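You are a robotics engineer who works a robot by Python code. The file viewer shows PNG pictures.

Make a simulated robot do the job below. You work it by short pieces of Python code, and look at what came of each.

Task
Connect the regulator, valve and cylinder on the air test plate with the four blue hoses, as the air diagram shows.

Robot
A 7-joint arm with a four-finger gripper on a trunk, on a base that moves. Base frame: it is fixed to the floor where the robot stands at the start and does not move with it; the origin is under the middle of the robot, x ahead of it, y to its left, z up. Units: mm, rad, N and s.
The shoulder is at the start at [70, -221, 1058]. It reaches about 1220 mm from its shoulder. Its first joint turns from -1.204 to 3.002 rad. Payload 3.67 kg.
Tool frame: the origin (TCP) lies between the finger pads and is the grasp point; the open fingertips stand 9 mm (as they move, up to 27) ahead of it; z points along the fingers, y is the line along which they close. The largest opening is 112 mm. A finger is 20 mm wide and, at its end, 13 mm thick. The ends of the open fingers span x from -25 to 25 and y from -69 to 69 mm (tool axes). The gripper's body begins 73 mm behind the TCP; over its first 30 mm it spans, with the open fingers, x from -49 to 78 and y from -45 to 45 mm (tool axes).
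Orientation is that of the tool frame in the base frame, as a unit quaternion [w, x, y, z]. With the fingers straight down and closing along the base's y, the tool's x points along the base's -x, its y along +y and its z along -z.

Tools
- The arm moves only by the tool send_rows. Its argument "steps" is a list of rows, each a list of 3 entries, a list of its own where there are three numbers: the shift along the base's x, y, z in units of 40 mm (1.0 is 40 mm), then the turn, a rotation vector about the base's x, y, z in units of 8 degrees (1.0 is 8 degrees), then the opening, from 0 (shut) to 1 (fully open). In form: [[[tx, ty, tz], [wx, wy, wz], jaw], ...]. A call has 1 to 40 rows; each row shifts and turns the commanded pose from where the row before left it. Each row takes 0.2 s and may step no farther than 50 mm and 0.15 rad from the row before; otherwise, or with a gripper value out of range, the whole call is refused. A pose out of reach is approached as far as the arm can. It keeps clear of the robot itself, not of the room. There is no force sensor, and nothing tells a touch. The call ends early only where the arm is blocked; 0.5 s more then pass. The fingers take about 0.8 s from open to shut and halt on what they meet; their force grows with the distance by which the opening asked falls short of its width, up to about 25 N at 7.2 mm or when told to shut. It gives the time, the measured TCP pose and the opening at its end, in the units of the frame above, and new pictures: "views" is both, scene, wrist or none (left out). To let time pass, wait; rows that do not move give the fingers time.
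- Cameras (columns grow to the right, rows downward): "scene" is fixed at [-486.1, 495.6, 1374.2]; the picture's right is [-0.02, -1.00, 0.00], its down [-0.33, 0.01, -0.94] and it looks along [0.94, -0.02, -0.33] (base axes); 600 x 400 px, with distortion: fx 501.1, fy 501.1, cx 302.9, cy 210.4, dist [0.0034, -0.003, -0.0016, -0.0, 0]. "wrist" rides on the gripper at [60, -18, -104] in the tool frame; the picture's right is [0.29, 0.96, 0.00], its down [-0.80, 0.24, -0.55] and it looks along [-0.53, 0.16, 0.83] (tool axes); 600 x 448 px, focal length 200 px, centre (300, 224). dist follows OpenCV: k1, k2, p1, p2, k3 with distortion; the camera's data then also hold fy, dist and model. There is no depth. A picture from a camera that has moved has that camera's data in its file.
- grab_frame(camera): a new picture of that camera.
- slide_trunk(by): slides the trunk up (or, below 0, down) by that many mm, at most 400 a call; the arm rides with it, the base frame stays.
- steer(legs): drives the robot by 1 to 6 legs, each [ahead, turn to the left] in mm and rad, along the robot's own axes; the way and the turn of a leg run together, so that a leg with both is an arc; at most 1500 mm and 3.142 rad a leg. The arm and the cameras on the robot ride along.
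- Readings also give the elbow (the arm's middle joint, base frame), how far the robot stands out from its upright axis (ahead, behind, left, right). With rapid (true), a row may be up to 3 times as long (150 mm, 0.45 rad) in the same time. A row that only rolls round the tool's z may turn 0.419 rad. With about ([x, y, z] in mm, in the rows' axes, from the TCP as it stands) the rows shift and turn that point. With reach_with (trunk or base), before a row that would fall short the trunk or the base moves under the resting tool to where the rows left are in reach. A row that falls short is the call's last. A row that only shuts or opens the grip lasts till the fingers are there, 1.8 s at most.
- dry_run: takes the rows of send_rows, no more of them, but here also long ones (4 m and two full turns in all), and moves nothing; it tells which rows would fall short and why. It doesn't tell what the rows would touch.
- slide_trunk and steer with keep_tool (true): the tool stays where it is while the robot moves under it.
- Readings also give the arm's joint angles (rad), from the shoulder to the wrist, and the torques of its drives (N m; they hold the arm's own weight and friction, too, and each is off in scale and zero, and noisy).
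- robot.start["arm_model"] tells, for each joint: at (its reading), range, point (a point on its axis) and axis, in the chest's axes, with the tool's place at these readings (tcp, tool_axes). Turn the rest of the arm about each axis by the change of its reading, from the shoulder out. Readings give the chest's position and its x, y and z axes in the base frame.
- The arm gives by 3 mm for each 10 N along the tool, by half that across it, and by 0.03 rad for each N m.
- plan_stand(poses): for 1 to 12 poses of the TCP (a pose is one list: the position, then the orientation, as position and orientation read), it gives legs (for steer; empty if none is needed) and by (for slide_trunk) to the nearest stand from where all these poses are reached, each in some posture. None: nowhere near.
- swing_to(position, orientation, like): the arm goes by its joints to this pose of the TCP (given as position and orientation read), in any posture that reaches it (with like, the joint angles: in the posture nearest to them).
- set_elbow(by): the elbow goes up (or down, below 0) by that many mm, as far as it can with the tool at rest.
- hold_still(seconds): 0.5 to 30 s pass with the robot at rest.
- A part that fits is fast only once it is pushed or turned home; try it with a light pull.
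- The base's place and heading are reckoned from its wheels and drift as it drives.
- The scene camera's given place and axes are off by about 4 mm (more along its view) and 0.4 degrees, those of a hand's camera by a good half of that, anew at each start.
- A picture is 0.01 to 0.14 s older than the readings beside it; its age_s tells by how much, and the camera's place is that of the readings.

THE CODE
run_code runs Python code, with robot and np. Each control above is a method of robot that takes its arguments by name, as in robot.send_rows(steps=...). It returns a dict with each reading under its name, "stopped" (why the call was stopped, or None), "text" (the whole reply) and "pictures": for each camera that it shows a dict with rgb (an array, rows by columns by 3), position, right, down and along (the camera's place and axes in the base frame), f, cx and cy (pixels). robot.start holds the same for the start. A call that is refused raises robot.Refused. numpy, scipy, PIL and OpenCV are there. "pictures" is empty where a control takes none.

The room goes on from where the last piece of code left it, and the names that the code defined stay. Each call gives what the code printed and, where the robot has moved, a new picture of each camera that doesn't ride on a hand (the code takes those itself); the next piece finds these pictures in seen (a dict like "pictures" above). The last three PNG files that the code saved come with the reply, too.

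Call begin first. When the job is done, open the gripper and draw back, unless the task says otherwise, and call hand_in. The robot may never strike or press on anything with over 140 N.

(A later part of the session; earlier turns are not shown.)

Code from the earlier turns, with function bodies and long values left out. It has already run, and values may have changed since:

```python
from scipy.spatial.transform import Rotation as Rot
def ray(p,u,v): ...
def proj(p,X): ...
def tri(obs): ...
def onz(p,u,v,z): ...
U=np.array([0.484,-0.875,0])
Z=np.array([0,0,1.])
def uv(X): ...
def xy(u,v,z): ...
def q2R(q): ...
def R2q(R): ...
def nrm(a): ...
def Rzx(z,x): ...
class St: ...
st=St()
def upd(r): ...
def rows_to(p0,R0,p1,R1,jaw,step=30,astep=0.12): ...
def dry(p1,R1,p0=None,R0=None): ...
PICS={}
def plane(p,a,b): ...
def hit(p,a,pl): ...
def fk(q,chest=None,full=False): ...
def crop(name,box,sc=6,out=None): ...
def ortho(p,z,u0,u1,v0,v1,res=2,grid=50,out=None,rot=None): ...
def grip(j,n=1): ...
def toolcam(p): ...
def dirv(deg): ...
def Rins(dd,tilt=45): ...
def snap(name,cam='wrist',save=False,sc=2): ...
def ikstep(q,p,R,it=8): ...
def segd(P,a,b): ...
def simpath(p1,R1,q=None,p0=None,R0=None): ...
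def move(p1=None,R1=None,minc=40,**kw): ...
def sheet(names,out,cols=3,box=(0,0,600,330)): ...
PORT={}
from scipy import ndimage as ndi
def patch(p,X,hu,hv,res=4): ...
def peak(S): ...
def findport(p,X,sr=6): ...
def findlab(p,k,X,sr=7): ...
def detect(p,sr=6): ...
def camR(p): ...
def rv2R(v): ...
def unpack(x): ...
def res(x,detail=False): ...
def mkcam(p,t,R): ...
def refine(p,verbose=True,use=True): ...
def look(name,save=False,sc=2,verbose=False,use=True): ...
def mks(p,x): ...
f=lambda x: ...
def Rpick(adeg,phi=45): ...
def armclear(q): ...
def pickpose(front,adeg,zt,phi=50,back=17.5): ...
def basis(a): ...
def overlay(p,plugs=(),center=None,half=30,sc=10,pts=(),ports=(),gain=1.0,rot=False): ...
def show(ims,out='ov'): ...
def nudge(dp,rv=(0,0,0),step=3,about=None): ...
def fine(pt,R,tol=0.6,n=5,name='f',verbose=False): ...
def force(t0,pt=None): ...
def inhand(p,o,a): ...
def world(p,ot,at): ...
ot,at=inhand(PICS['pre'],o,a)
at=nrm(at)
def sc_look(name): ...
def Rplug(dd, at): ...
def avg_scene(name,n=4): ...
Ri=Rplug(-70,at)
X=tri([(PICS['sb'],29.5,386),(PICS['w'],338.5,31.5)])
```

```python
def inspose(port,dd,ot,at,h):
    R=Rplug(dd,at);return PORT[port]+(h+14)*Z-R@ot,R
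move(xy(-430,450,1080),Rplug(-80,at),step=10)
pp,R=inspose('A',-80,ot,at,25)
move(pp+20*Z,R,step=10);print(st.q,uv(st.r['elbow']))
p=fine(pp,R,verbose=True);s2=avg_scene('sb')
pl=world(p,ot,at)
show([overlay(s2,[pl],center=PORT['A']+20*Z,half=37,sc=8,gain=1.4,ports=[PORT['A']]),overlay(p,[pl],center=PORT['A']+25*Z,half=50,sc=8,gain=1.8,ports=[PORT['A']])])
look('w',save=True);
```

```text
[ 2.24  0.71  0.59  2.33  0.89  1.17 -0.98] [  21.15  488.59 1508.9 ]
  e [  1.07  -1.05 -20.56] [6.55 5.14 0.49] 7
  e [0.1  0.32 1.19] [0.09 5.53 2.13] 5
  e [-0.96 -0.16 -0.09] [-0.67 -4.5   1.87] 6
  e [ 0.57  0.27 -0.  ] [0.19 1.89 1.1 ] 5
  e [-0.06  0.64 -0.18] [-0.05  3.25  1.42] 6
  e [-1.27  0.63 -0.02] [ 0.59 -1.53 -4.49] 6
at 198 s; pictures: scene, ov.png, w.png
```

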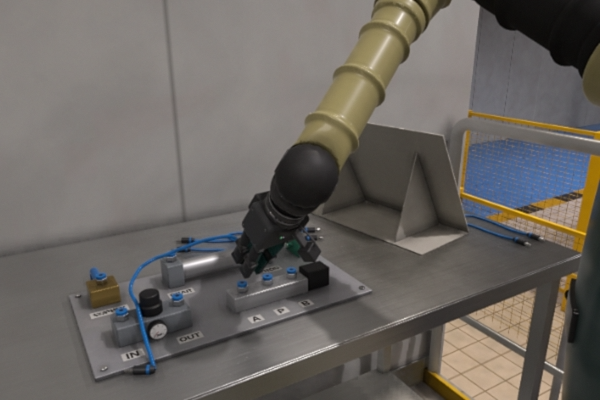

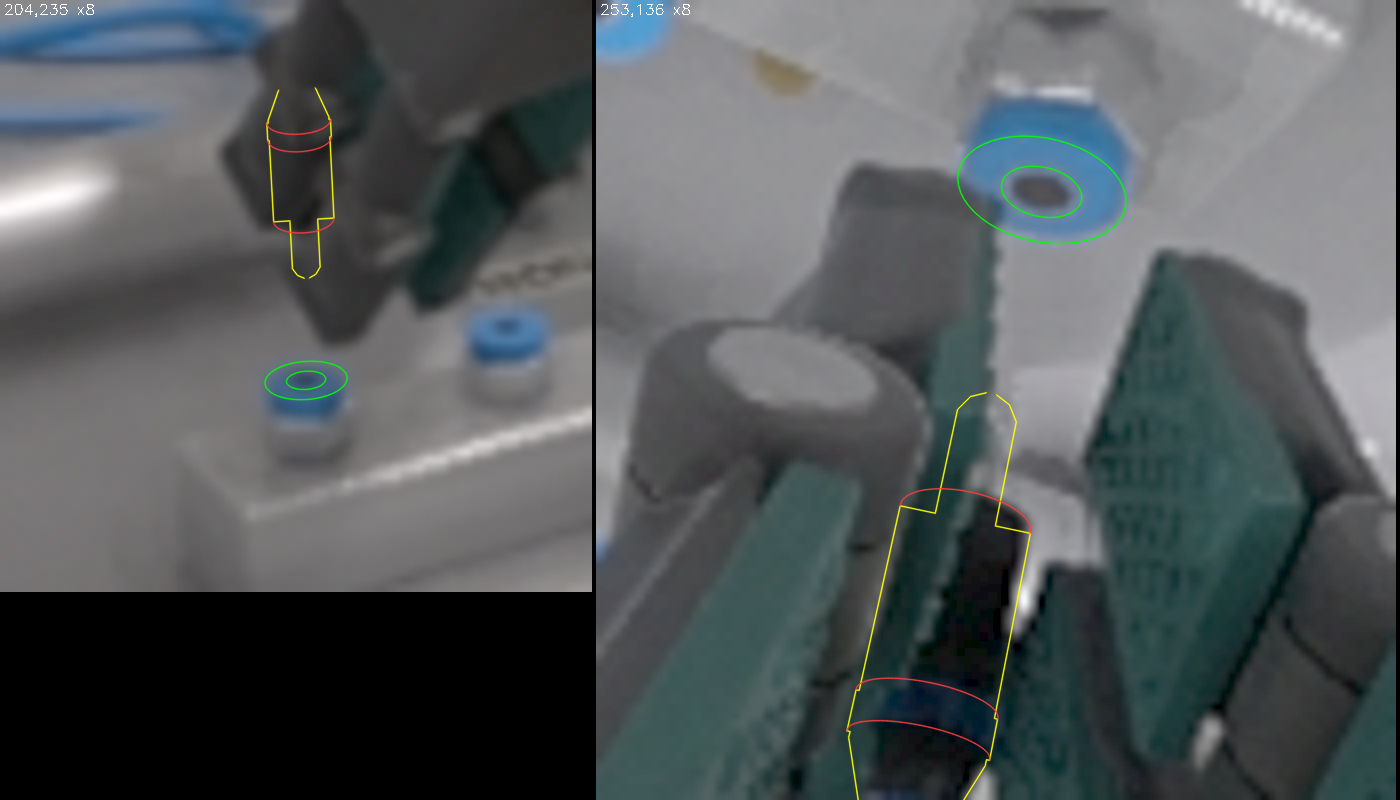

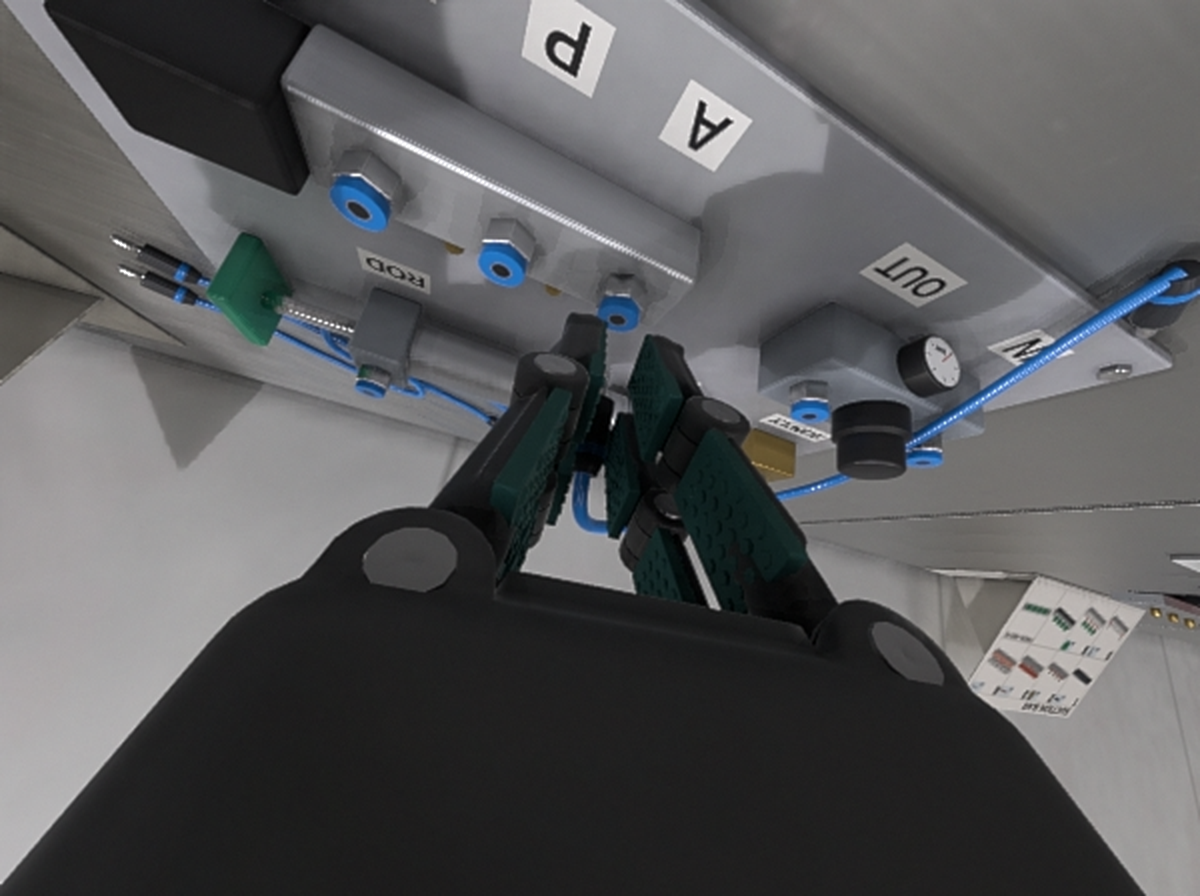

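```python
ot[1]=-0.45;at=nrm([at[0],-0.02,at[2]])
def tiperr(p,port,ot,at):
    o,a=world(p,ot,at);return o+14*a-PORT[port]
def servo(port,dd,ot,at,h,tol=0.5,n=8,verbose=True):
    R=Rplug(dd,at)
    for i in range(n+1):
        p=look('f');e=h*Z-tiperr(p,port,ot,at);ea=Rot.from_matrix(R@p['tR'].T).as_rotvec()
        if verbose:print('  e',uv(e),ea*1000,p['nf'])
        if (np.linalg.norm(e[:2])<tol and abs(e[2])<1.0 and np.linalg.norm(ea)<0.012) or i==n:break
        big=np.linalg.norm(ea)>0.008
        nudge(e*(0.7 if np.linalg.norm(e)<3 else 1),ea*0.8*big,about=st.R@(ot+14*at) if big else None)
    return p
servo('A',-80,ot,at,8,tol=1)
p=servo('A',-80,ot,at,2.5);t0=st.tq.copy();s2=avg_scene('sb')
pl=world(p,ot,at)
show([overlay(s2,[pl],center=PORT['A']+10*Z,half=25,sc=12,gain=1.4,ports=[PORT['A']]),overlay(p,[pl],center=PORT['A']+12*Z,half=30,sc=12,gain=1.8,ports=[PORT['A']]),overlay(p,[],center=PORT['A']+12*Z,half=30,sc=12,gain=1.8)])
```

```text
e [ -1.85   0.58 -16.98] [16.12 11.07 -4.5 ] 6
  e [ 1.05 -0.4  -0.75] [ 7.96  1.06 -4.4 ] 6
  e [ 0.27 -0.3  -0.37] [-1.57  0.16  4.  ] 6
  e [ 0.28 -0.3  -5.87] [-1.61  0.18  3.98] 6
  e [0.9  0.09 0.97] [-0.03  0.91  4.32] 6
  e [-0.32  0.44  0.21] [-0.34 -0.07  3.97] 6
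  e [-0.23  0.45  0.13] [-0.57  0.5   4.13] 6
  e [ 0.37 -0.48 -0.48] [-0.85  0.2   3.72] 6
  e [ 0.36 -0.46 -0.57] [-1.13  0.37  3.7 ] 6
  e [-0.83 -0.32 -0.1 ] [-0.56  0.07  4.01] 6
  e [-0.67 -0.01  0.04] [-0.77  0.17  4.1 ] 6
  e [ 0.63  0.12 -0.46] [-0.55  0.72  3.99] 6
at 204 s; pictures: scene
```

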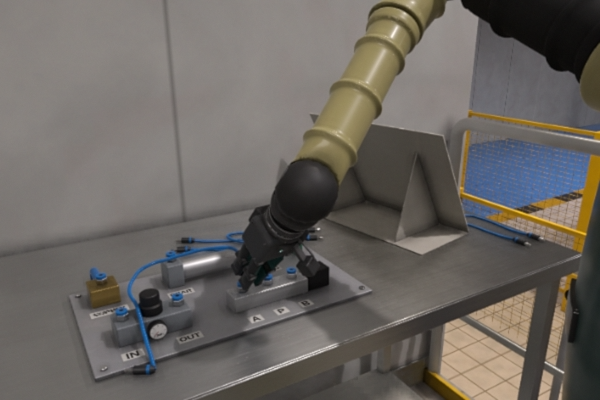

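View /workdir/runs/start0/ov.png

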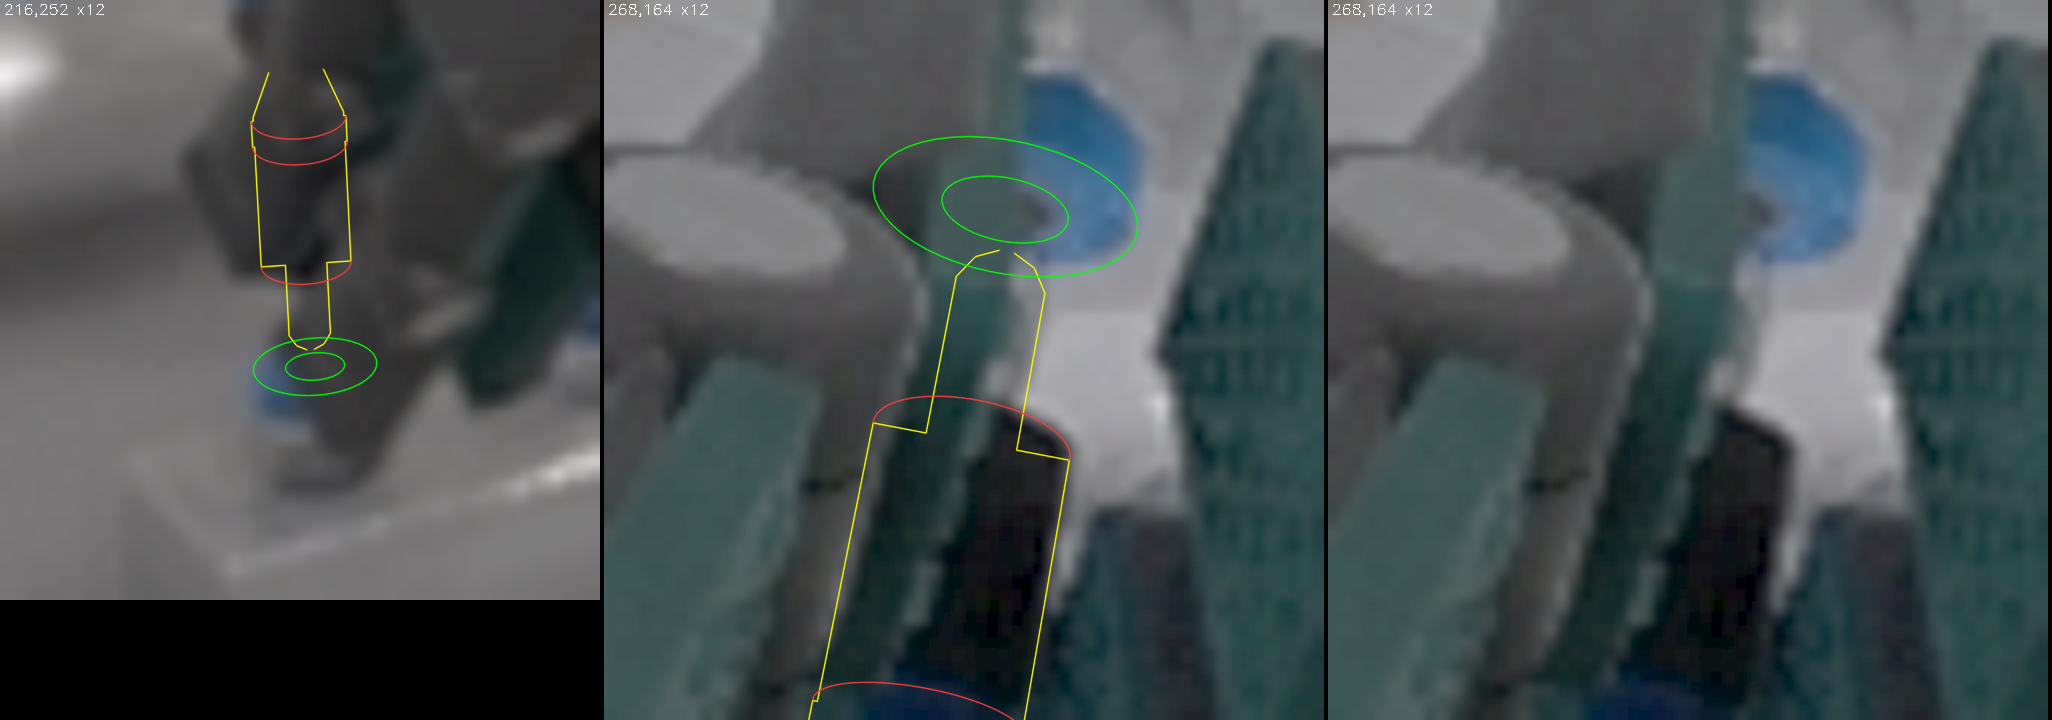

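```python
def push(port,ot,at,t0,fmax=12,step=1.5,n=16,zmin=-16):
    for i in range(n):
        nudge([0,0,-step]);p=look('f');e=tiperr(p,port,ot,at);Fv=force(t0,st.p+st.R@(ot+14*at))
        print('tip',uv(e),'F',uv(Fv),p['nf'],st.gap)
        if Fv[2]>fmax or np.linalg.norm(Fv[:2])>fmax or e[2]<zmin:break
    return p
p=push('A',ot,at,t0)
s2=avg_scene('sb');pl=world(p,ot,at)
show([overlay(s2,[pl],center=PORT['A']+10*Z,half=25,sc=10,gain=1.4,ports=[PORT['A']]),overlay(p,[pl],center=PORT['A']+12*Z,half=30,sc=10,gain=1.8,ports=[PORT['A']]),overlay(p,[],center=PORT['A']+12*Z,half=30,sc=10,gain=1.8)])
```

```text
tip [-0.64  0.14  0.57] F [-0.6   0.24 -0.36] 6 14.1
tip [-0.64  0.05 -0.43] F [-0.14 -0.27 -0.07] 6 14.1
tip [-0.54 -0.07 -1.46] F [0.84 1.38 1.19] 5 14.1
tip [-0.24  0.27 -3.5 ] F [2.   2.18 2.61] 5 14.1
tip [-0.28  0.03 -4.69] F [3.56 1.45 3.83] 5 14.1
tip [-0.27  0.04 -6.86] F [4.33 0.42 3.95] 5 14.1
tip [-0.28  0.05 -7.39] F [3.98 0.9  3.51] 5 14.1
tip [-0.25  0.12 -8.16] F [1.66 2.43 5.67] 4 14.1
tip [-0.25  0.06 -9.08] F [2.78 1.2  8.47] 4 14.1
tip [-0.25  0.03 -9.68] F [ 0.95  1.16 10.25] 3 14.1
tip [ -0.28   0.05 -10.28] F [ 2.28  2.71 11.84] 3 14.1
tip [ -0.32   0.06 -10.41] F [ 2.32  2.86 12.23] 3 14.1
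at 211 s; pictures: scene, ov.png
```

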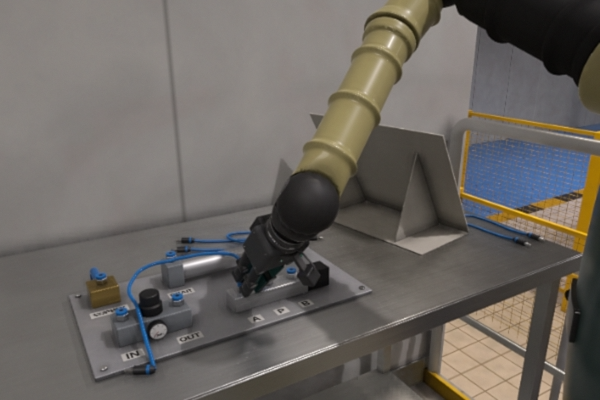

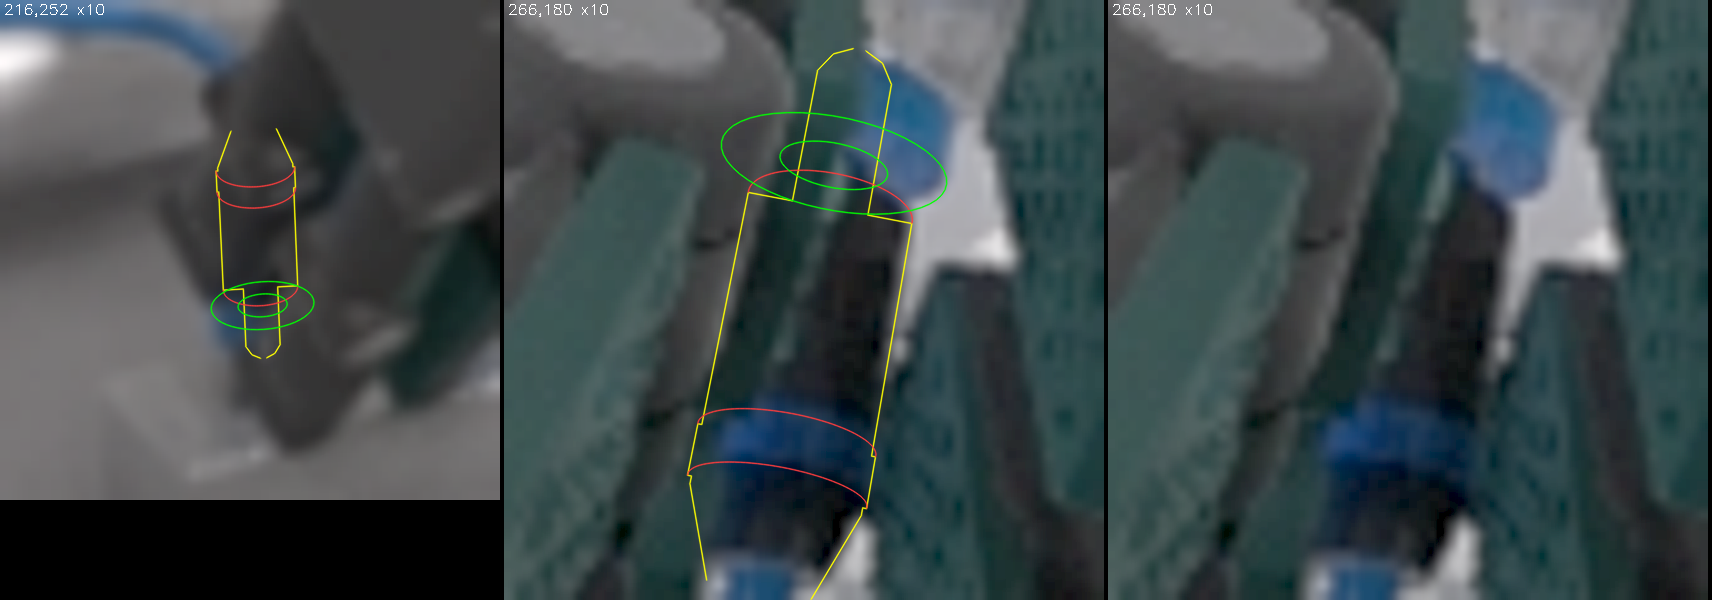

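```python
p=push('A',ot,at,t0,fmax=22,n=9,zmin=-14.5)
s2=avg_scene('sb');pl=world(p,ot,at)
show([overlay(s2,[pl],center=PORT['A']+10*Z,half=25,sc=10,gain=1.4,ports=[PORT['A']]),overlay(p,[pl],center=PORT['A']+12*Z,half=30,sc=10,gain=1.8,ports=[PORT['A']]),overlay(p,[],center=PORT['A']+12*Z,half=30,sc=10,gain=1.8)])
```

```text
tip [ -0.12   0.04 -12.82] F [ 2.26  2.8  10.13] 2 14.1
tip [ -0.15   0.1  -14.22] F [ 2.33  2.67 12.59] 2 14.1
tip [ -0.06   0.07 -14.18] F [ 2.39  3.15 15.94] 3 14.1
tip [ -0.06   0.16 -14.24] F [ 2.56  3.73 18.93] 3 14.1
tip [ -0.08   0.2  -14.26] F [ 2.66  3.94 21.16] 3 14.1
tip [ -0.1    0.36 -15.46] F [ 4.26  3.49 20.97] 3 14.1
at 214 s; pictures: scene, ov.png
```

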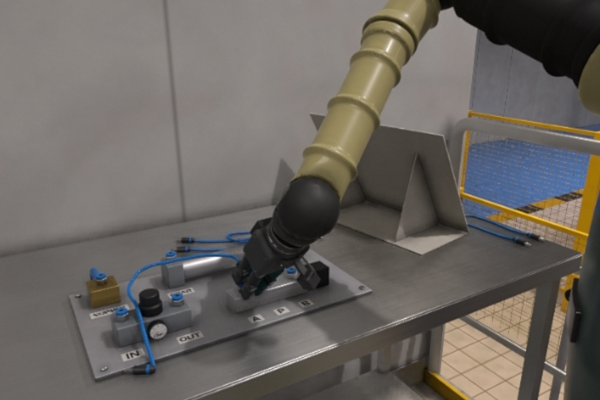

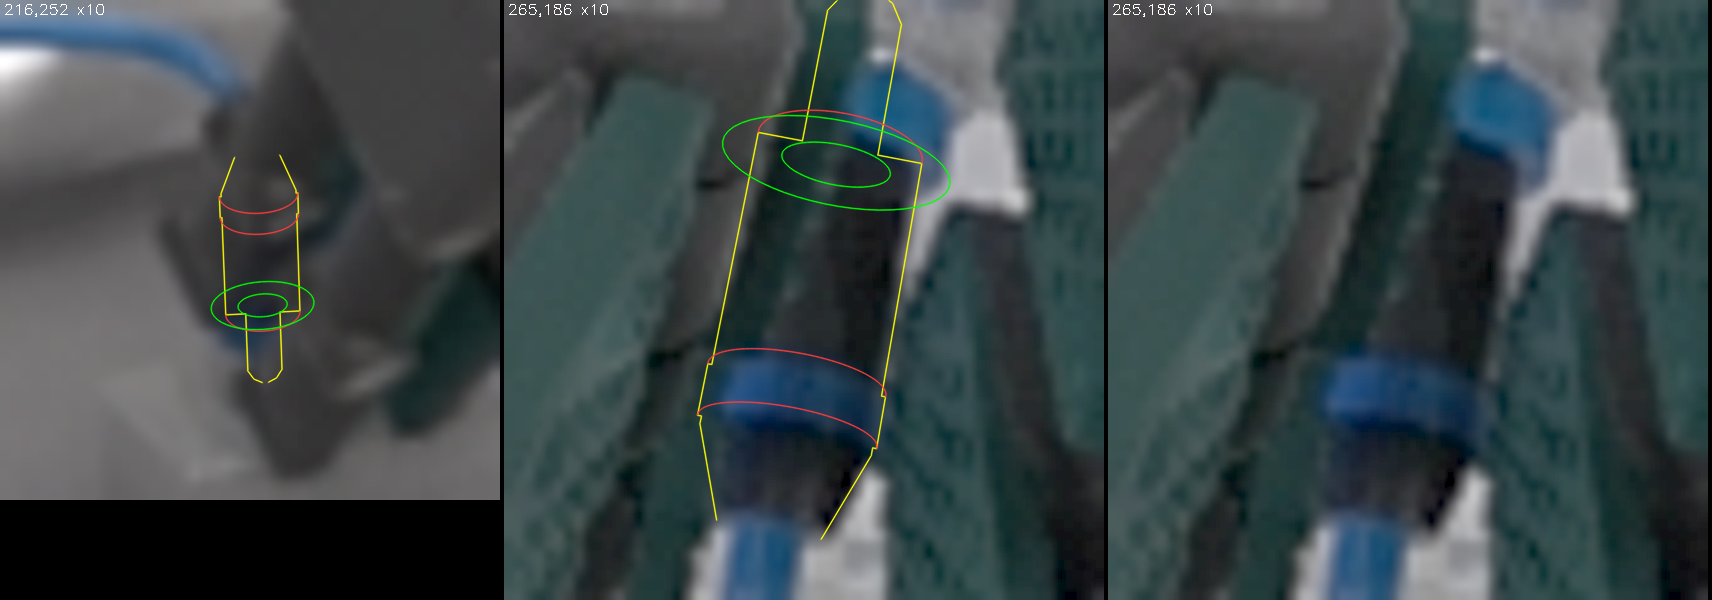

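```python
def pull(port,ot,at,t0,fpull=6,step=1.5,n=16):
    for i in range(n):
        nudge([0,0,step]);p=look('f');e=tiperr(p,port,ot,at);Fv=force(t0,st.p+st.R@(ot+14*at))
        print('tip',uv(e),'F',uv(Fv),p['nf'])
        if Fv[2]<-fpull or e[2]>-9:break
    return p
p=pull('A',ot,at,t0)
pl=(PORT['A'],-Z)
show([overlay(p,[pl],center=PORT['A']+12*Z,half=30,sc=10,gain=1.8,ports=[PORT['A']]),overlay(p,[],center=PORT['A']+12*Z,half=30,sc=10,gain=1.8)])
```

```text
tip [ -0.08   0.36 -15.79] F [ 2.89  4.04 15.83] 3
tip [ -0.21   0.33 -15.84] F [ 0.51  0.8  13.18] 2
tip [ -0.1    0.31 -15.82] F [1.23 3.65 9.52] 3
tip [ -0.15   0.19 -15.85] F [-1.47  3.08  2.16] 2
tip [ -0.28   0.27 -16.02] F [-2.27  2.29 -0.36] 3
tip [ -0.19   0.09 -15.97] F [-2.93  1.66 -3.82] 3
tip [ -0.09   0.18 -16.03] F [-1.01  0.19 -7.41] 4
at 217 s; pictures: scene, ov.png
```

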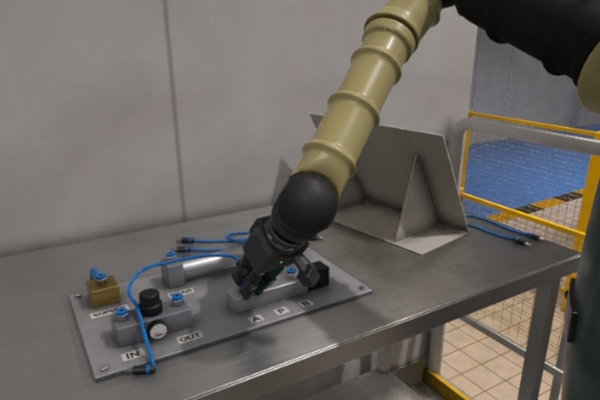

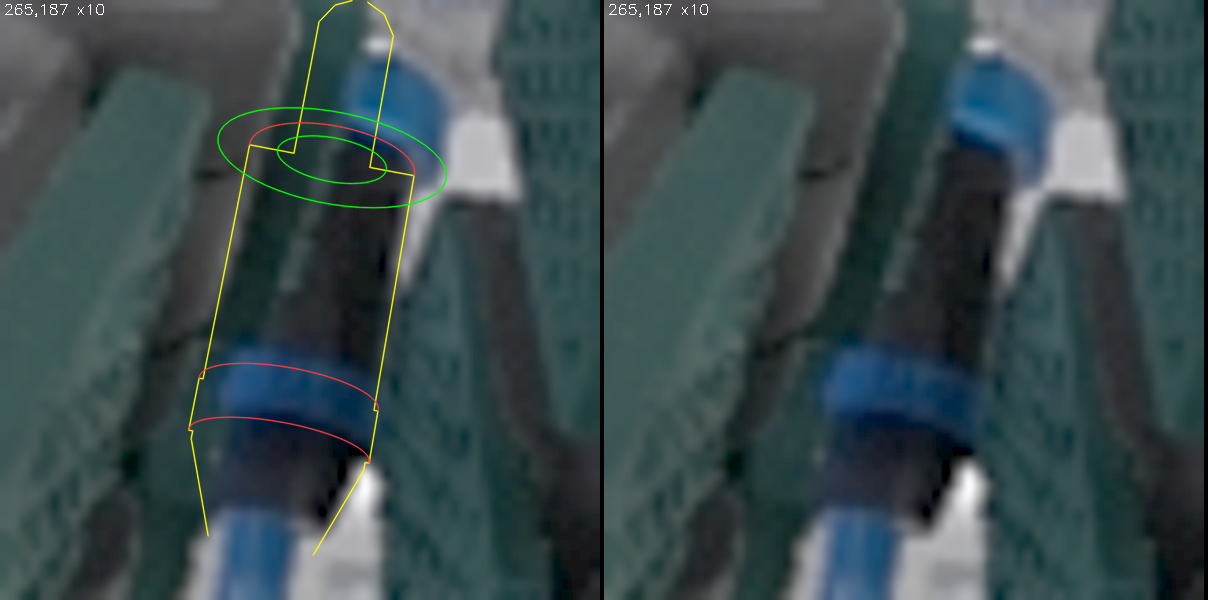

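```python
nudge([0,0,-2.5]);grip(0.27,2);print(st.gap)
move(st.p+35*dirv(-80)+25*Z,step=8)
move(st.p+80*Z,step=15);look('w',save=False);avg_scene('sb')
move(xy(-540,490,1110),Rins(-120,0),jaw=0.6);p=look('w2',save=True,verbose=True);print(st.q)
ortho('w2',907.1,-660,-460,400,560,res=5,grid=20,out='or1')
```

```text
29.5
refine ['OUT', 'IN', 'lIN'] [ 0.7   0.51 -0.04] [ 0.41 -0.37  0.02] maxres 0.07334348164999938
[ 2.1   0.53  0.98  1.83  1.96  1.19 -0.94]
at 225 s; pictures: scene, w2.png, or1.png
```

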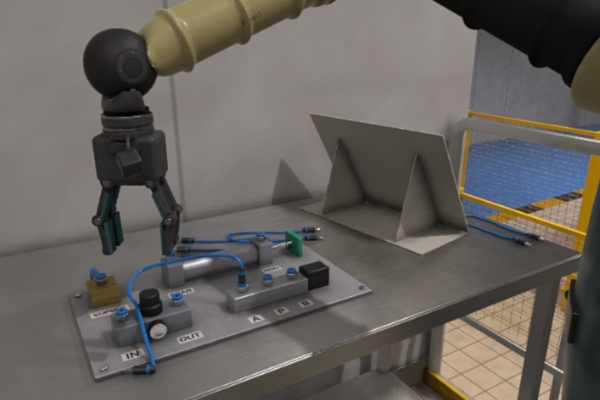

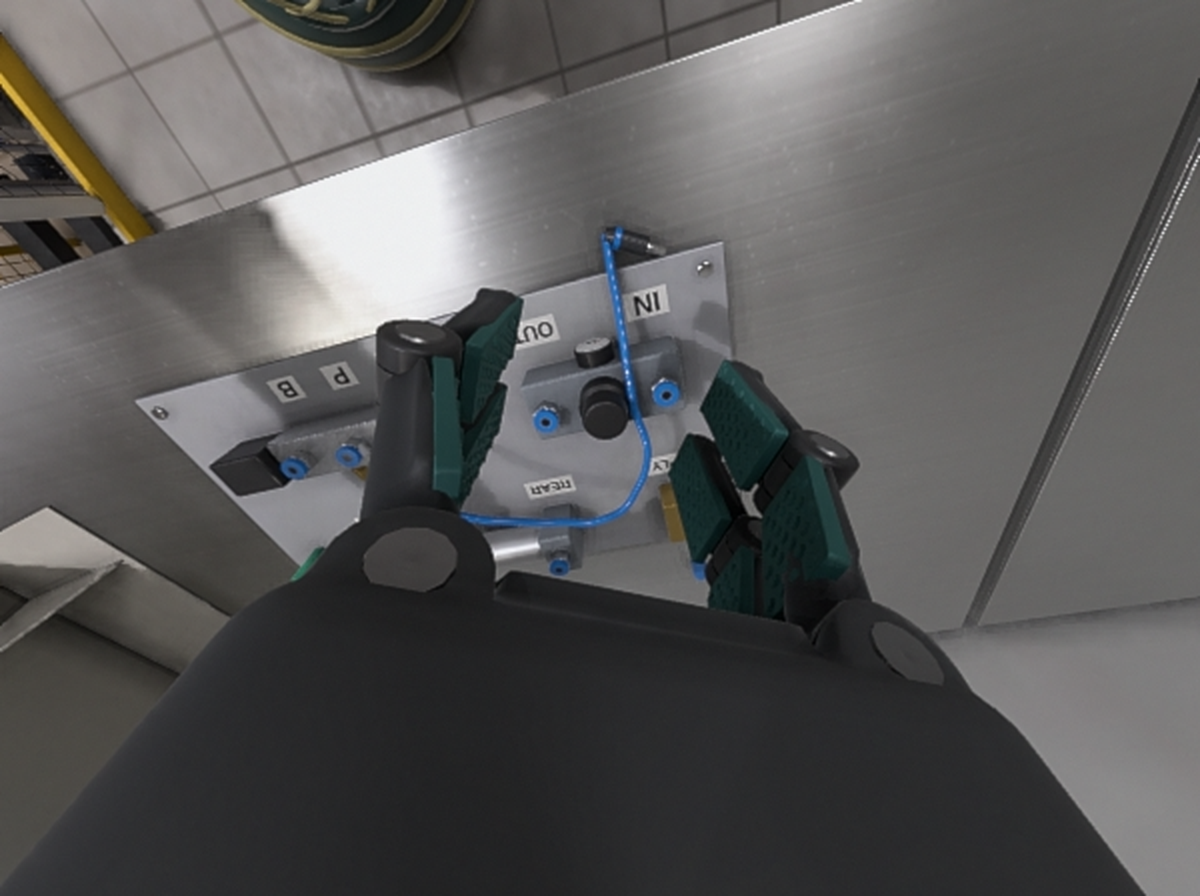

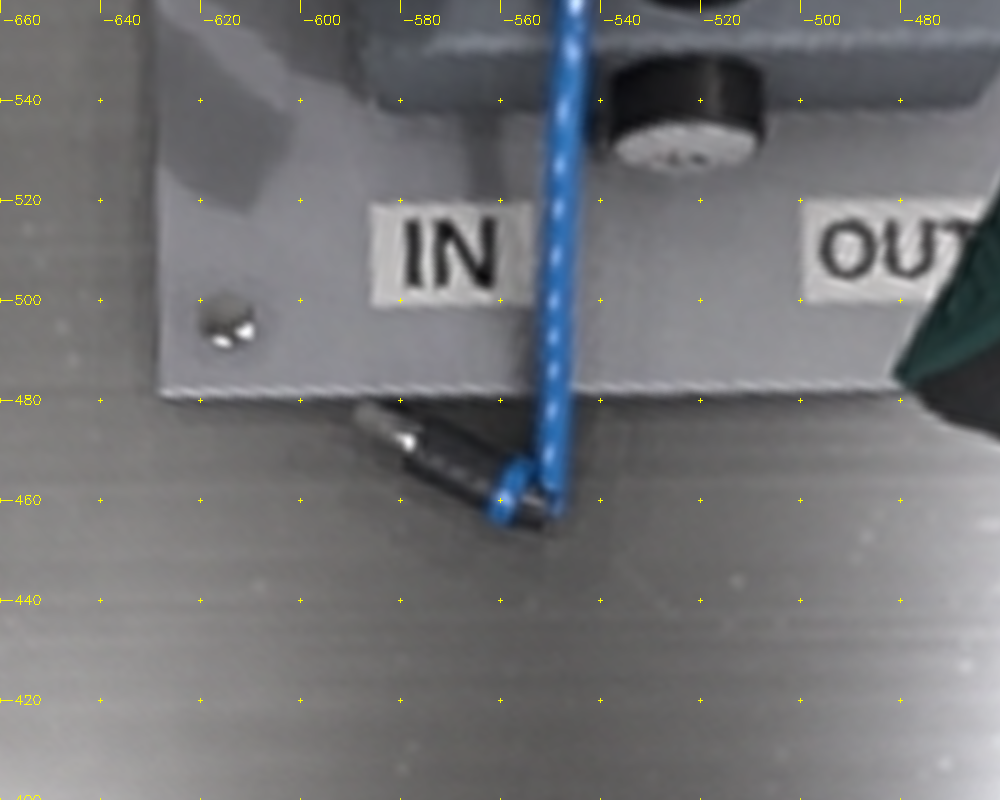

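```python
def blueness(p):
    r=p['rgb'].astype(float);return (r[...,2]-r[...,0])
def trace(pa,pts,pb,z0=900,z1=1100):
    B=blueness(pb);out=[]
    for a in pts:
        zs=np.arange(z0,z1,0.5);X=np.array([onz(pa,a[0],a[1],z) for z in zs]);m=proj(pb,X)-0.5
        v=ndi.map_coordinates(B,[m[:,1],m[:,0]],order=1);v=ndi.gaussian_filter1d(v,3)
        pk=[i for i in range(1,len(v)-1) if v[i]>25 and v[i]>=v[i-1] and v[i]>v[i+1]]
        print(a,[uv(X[i]).round(1).tolist() for i in pk])
s2=avg_scene('sb')
plu=(xy(-548.5,0,0),U)
B=blueness(s2)
for y in (368,362,355,348,340,330,320,310,300):
    seg=B[y,128:165];x=128+np.sum(np.arange(len(seg))*np.clip(seg-seg.max()*0.6,0,None))/np.sum(np.clip(seg-seg.max()*0.6,0,None))
    X=hit(s2,(x+.5,y+.5),plu);print(y,round(x,1),uv(X),proj(PICS['w2'],X)*2)
trace(PICS['w2'],[(305,128),(307,140),(311,165),(315,192),(322,220),(318,248),(300,260),(270,262),(240,260)],s2)
show([overlay(s2,[],center=xy(-480,540,960),half=100,sc=6,gain=1.3)])
```

```text
368 147.1 [-548.43  524.12  865.45] [620.23 314.67]
362 152.3 [-548.43  473.86  908.99] [608.03 261.05]
355 150.4 [-548.43  481.79  916.38] [610.78 274.9 ]
348 148.1 [-548.43  492.94  921.97] [614.49 293.05]
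340 145.8 [-548.43  503.11  930.13] [618.01 310.65]
330 143.1 [-548.43  515.4   940.88] [622.37 332.51]
320 140.5 [-548.43  526.15  952.74] [626.44 353.23]
310 137.8 [-548.43  538.65  963.91] [631.08 376.53]
300 132.8 [-548.43  572.32  964.92] [640.24 419.54]
(305, 128) [[-550.6, 469.9, 917.0], [-550.6, 468.9, 924.0], [-552.1, 447.6, 1072.5]]
(307, 140) [[-550.1, 482.9, 930.0], [-551.7, 455.8, 1068.5]]
(311, 165) [[-548.5, 514.1, 939.5], [-550.6, 477.1, 1056.5]]
(315, 192) [[-546.4, 548.0, 955.0], [-548.7, 508.9, 1039.0]]
(322, 220) [[-547.9, 592.4, 961.5], [-548.7, 568.9, 997.5]]
(318, 248) [[-532.5, 637.8, 970.0]]
(300, 260) [[-501.4, 643.9, 983.5]]
(270, 262) [[-456.9, 630.4, 990.5], [-466.6, 610.0, 1013.0]]
(240, 260) [[-418.9, 608.4, 999.0], [-432.9, 589.5, 1021.5], [-450.4, 566.0, 1049.5]]
at 225 s; pictures: ov.png
```

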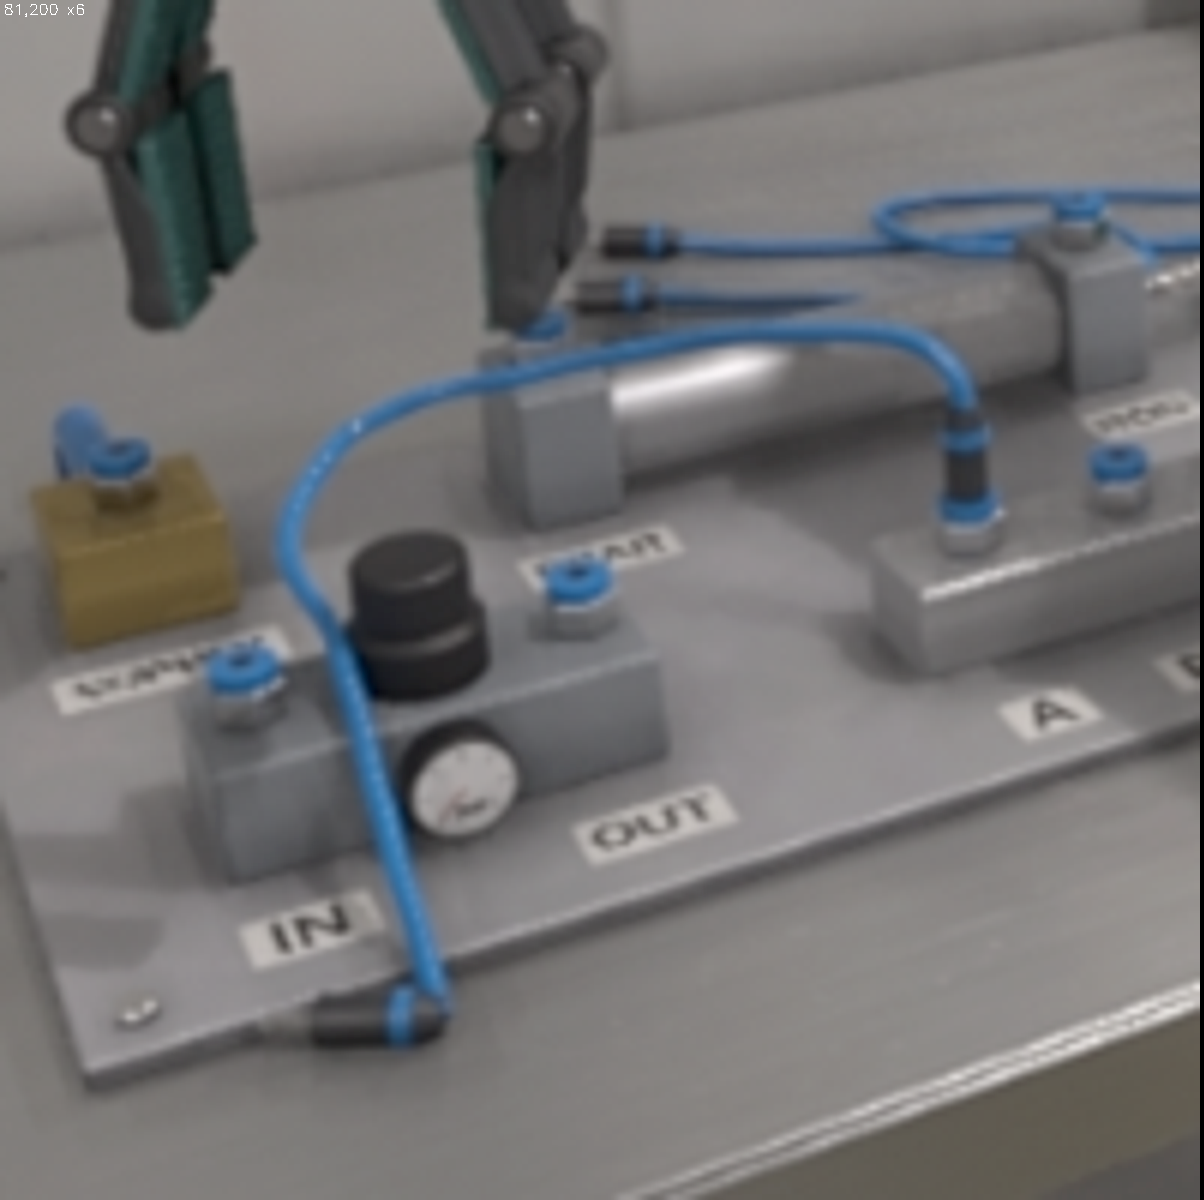

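```python
Rg=Rins(-88.5,0)
move(xy(-549.7,491,1040),Rg,jaw=0.22,step=20)
move(xy(-549.7,491,985),Rg,step=12)
p=fine(xy(-549.7,491,975),Rg,tol=1,n=3);t0=st.tq.copy()
move(xy(-549.7,491,945),Rg,step=6);p=look('w');print(uv(p['tp']),uv(force(t0)))
im1=overlay(p,[],center=xy(-549,480,922),half=60,sc=5,gain=1.4)
grip(0.0,2);print(st.gap);p=look('w')
im2=overlay(p,[],center=xy(-549,480,922),half=60,sc=5,gain=1.4)
move(xy(-552,480,1075),Rg,step=10);p=look('w');print(st.gap)
show([im1,im2,overlay(p,[],center=p['tp']-30*Z,half=60,sc=5,gain=1.4)])
```

```text
[-547.59  492.41  943.28] [0.   0.14 0.21]
4.7
4.7
at 235 s; pictures: scene, ov.png
```

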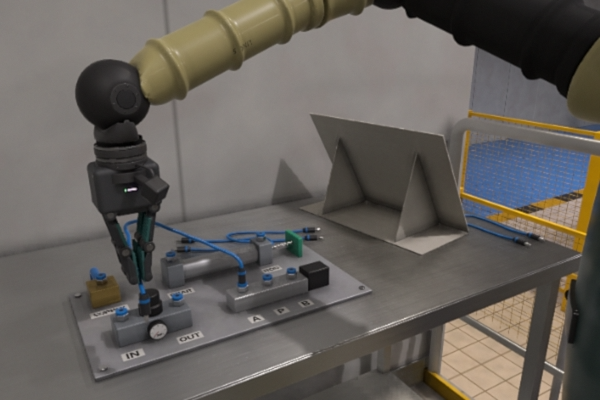

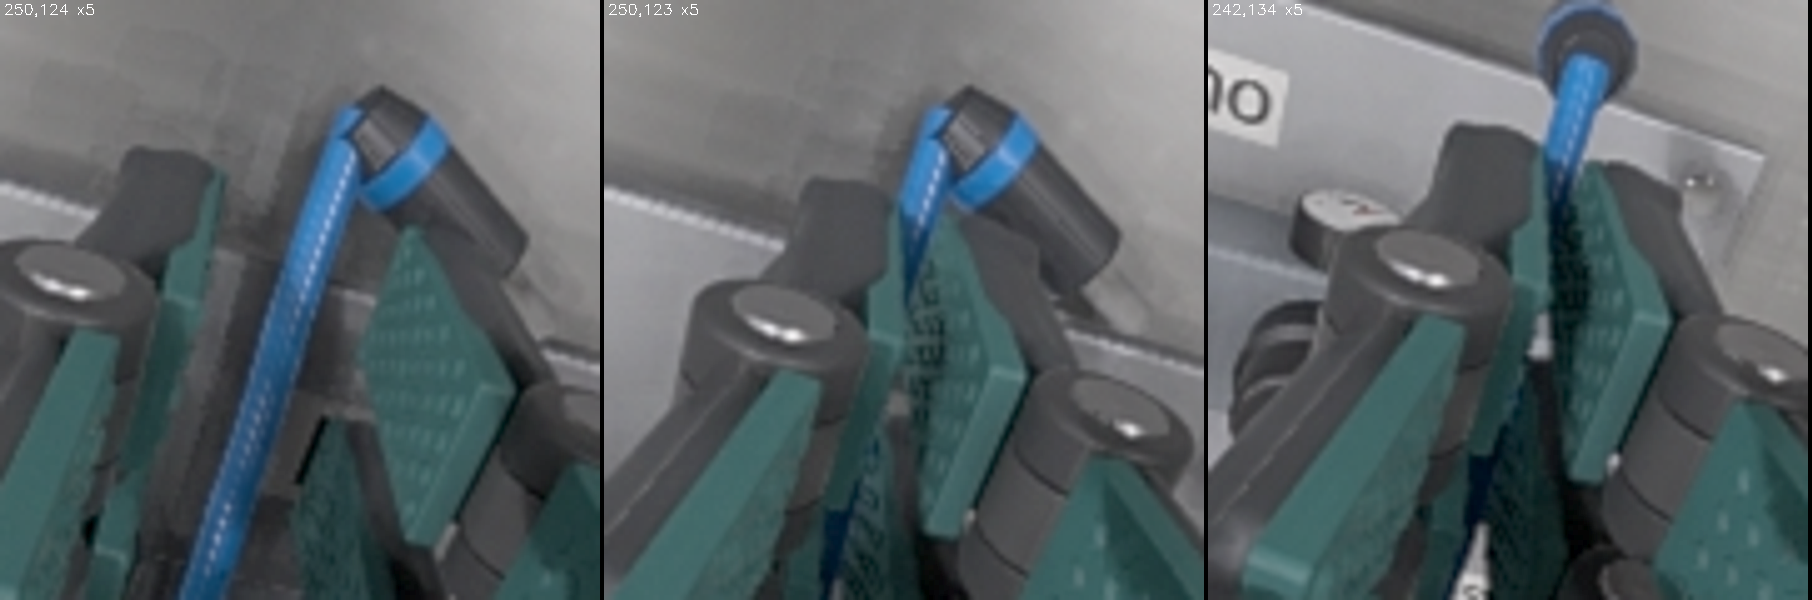

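```python
Rg=Rins(-170,0)
move(xy(-590,420,1080),Rins(-140,0),step=10,astep=0.08)
move(xy(-625,425,1060),Rg,step=10,astep=0.08);sc_look('sa')
move(xy(-632,432,992),Rg,step=8);p=look('w',save=True);s2=sc_look('sb');print(st.q,uv(force(t0)))
show([overlay(n,[],center=xy(-520,500,980),half=130,sc=3) for n in('sa','sb')])
```

```text
[2.   0.26 0.86 1.72 1.98 0.97 0.02] [-0.39 -2.29 -1.11]
at 244 s; pictures: scene, w.png, ov.png
```

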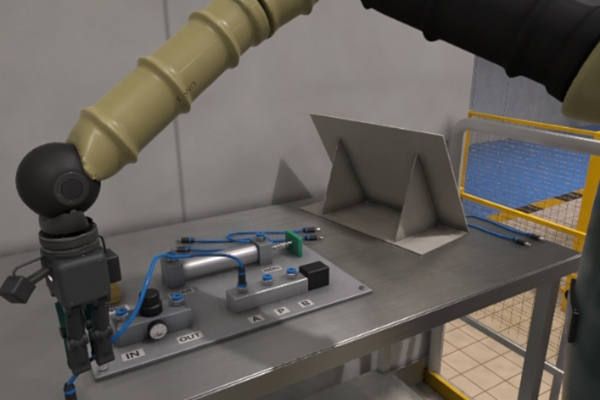

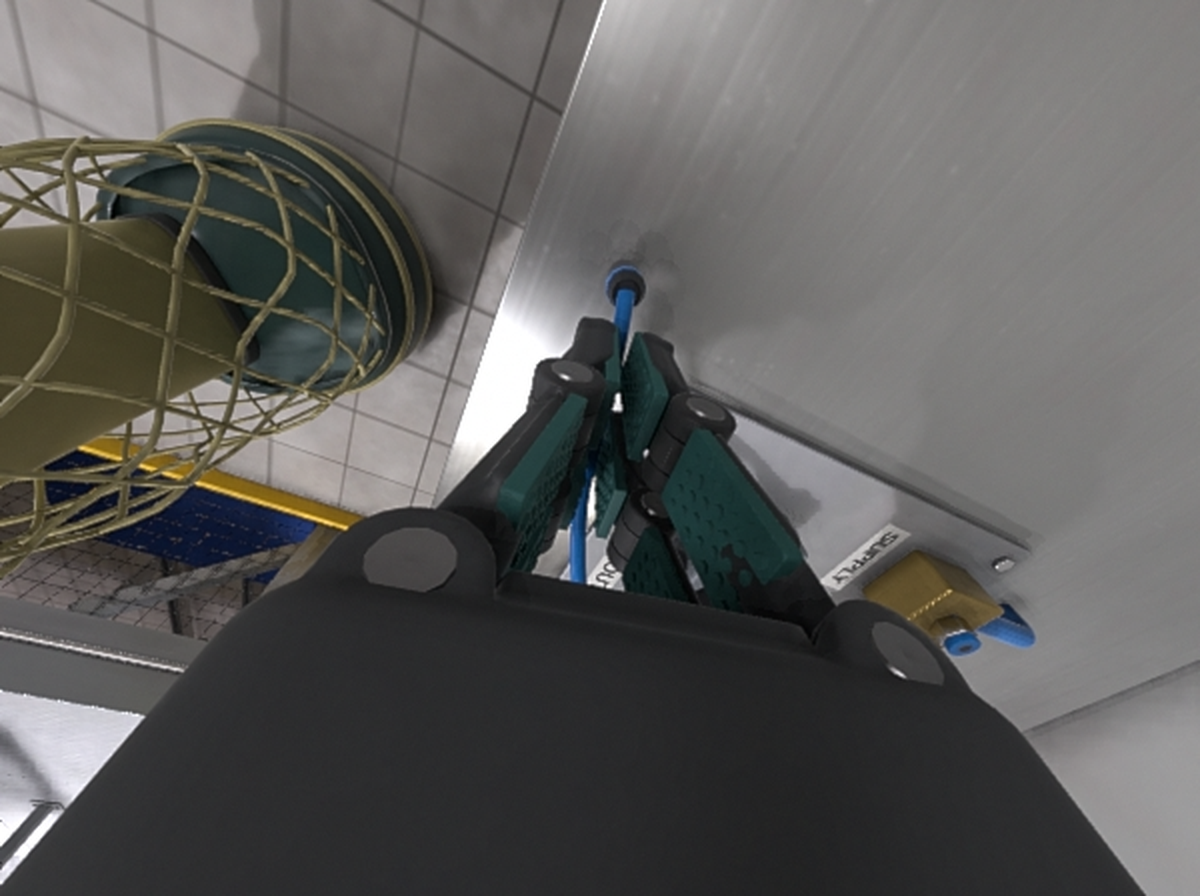

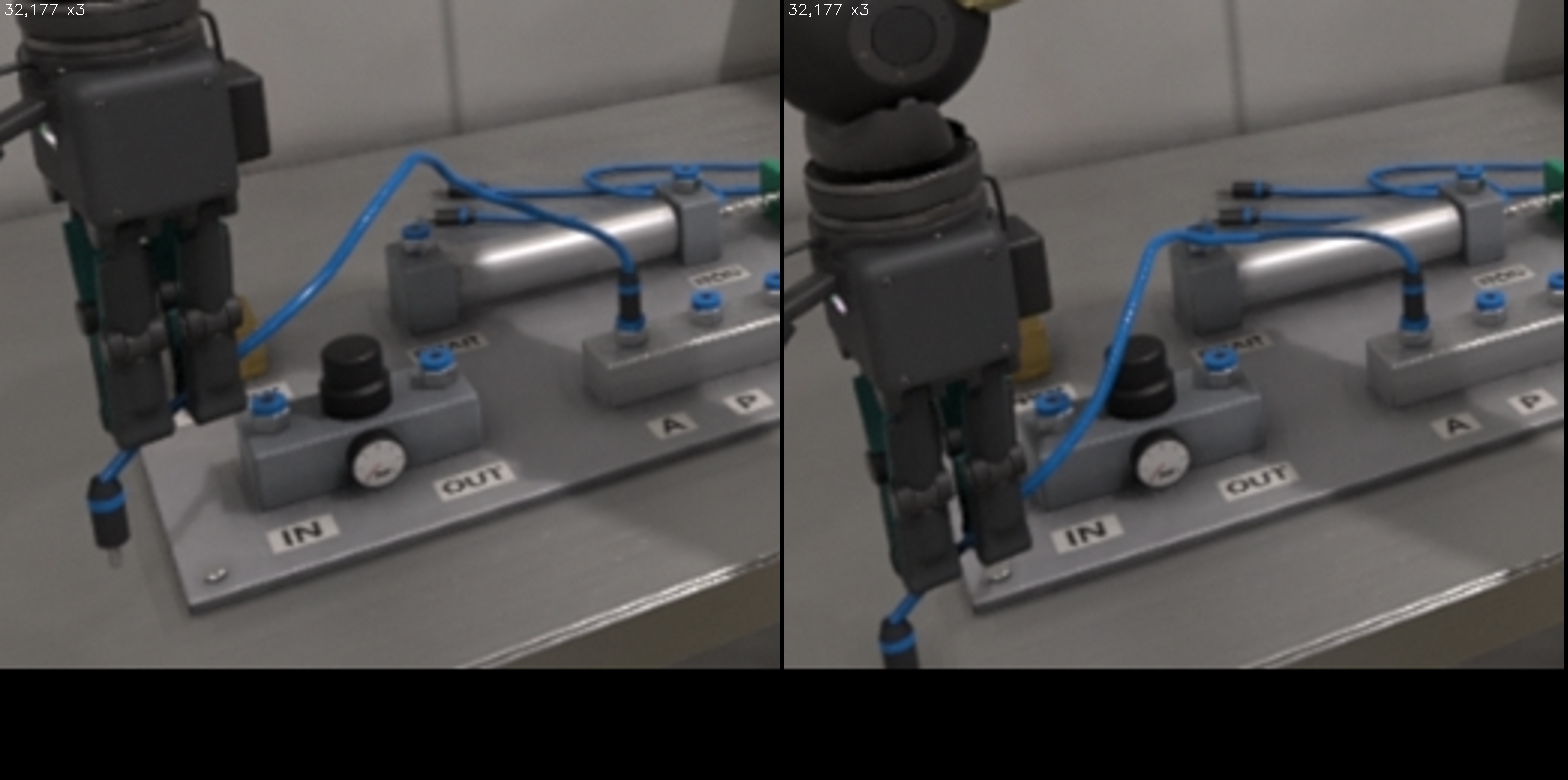

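```python
move(xy(-660,432,992),Rg,step=6)
b=dirv(10);c0=xy(-660,432,0)
for r,z in [(2,984),(10,980),(20,975),(32,966),(42,953),(46,945)]:
    move(c0+r*b+z*Z,Rg,step=4,check=False)
sc_look('sa');grip(0.25,2)
move(st.p+60*Z+20*dirv(-170),step=10);sc_look('sb')
p=look('w',save=True,verbose=True)
ortho('w',907.1,-740,-540,380,540,res=5,grid=20,out='or1')
show([overlay(n,[],center=xy(-520,500,980),half=130,sc=3) for n in('sa','sb')])
```

```text
move err [3.92 1.38 0.9 ] [-0.  0.  0.]
refine ['lOUT'] [0.63 0.04 0.47] [-0.19 -0.54  0.27] maxres 0.039808513726939054
at 255 s; pictures: scene, w.png, or1.png, ov.png
```

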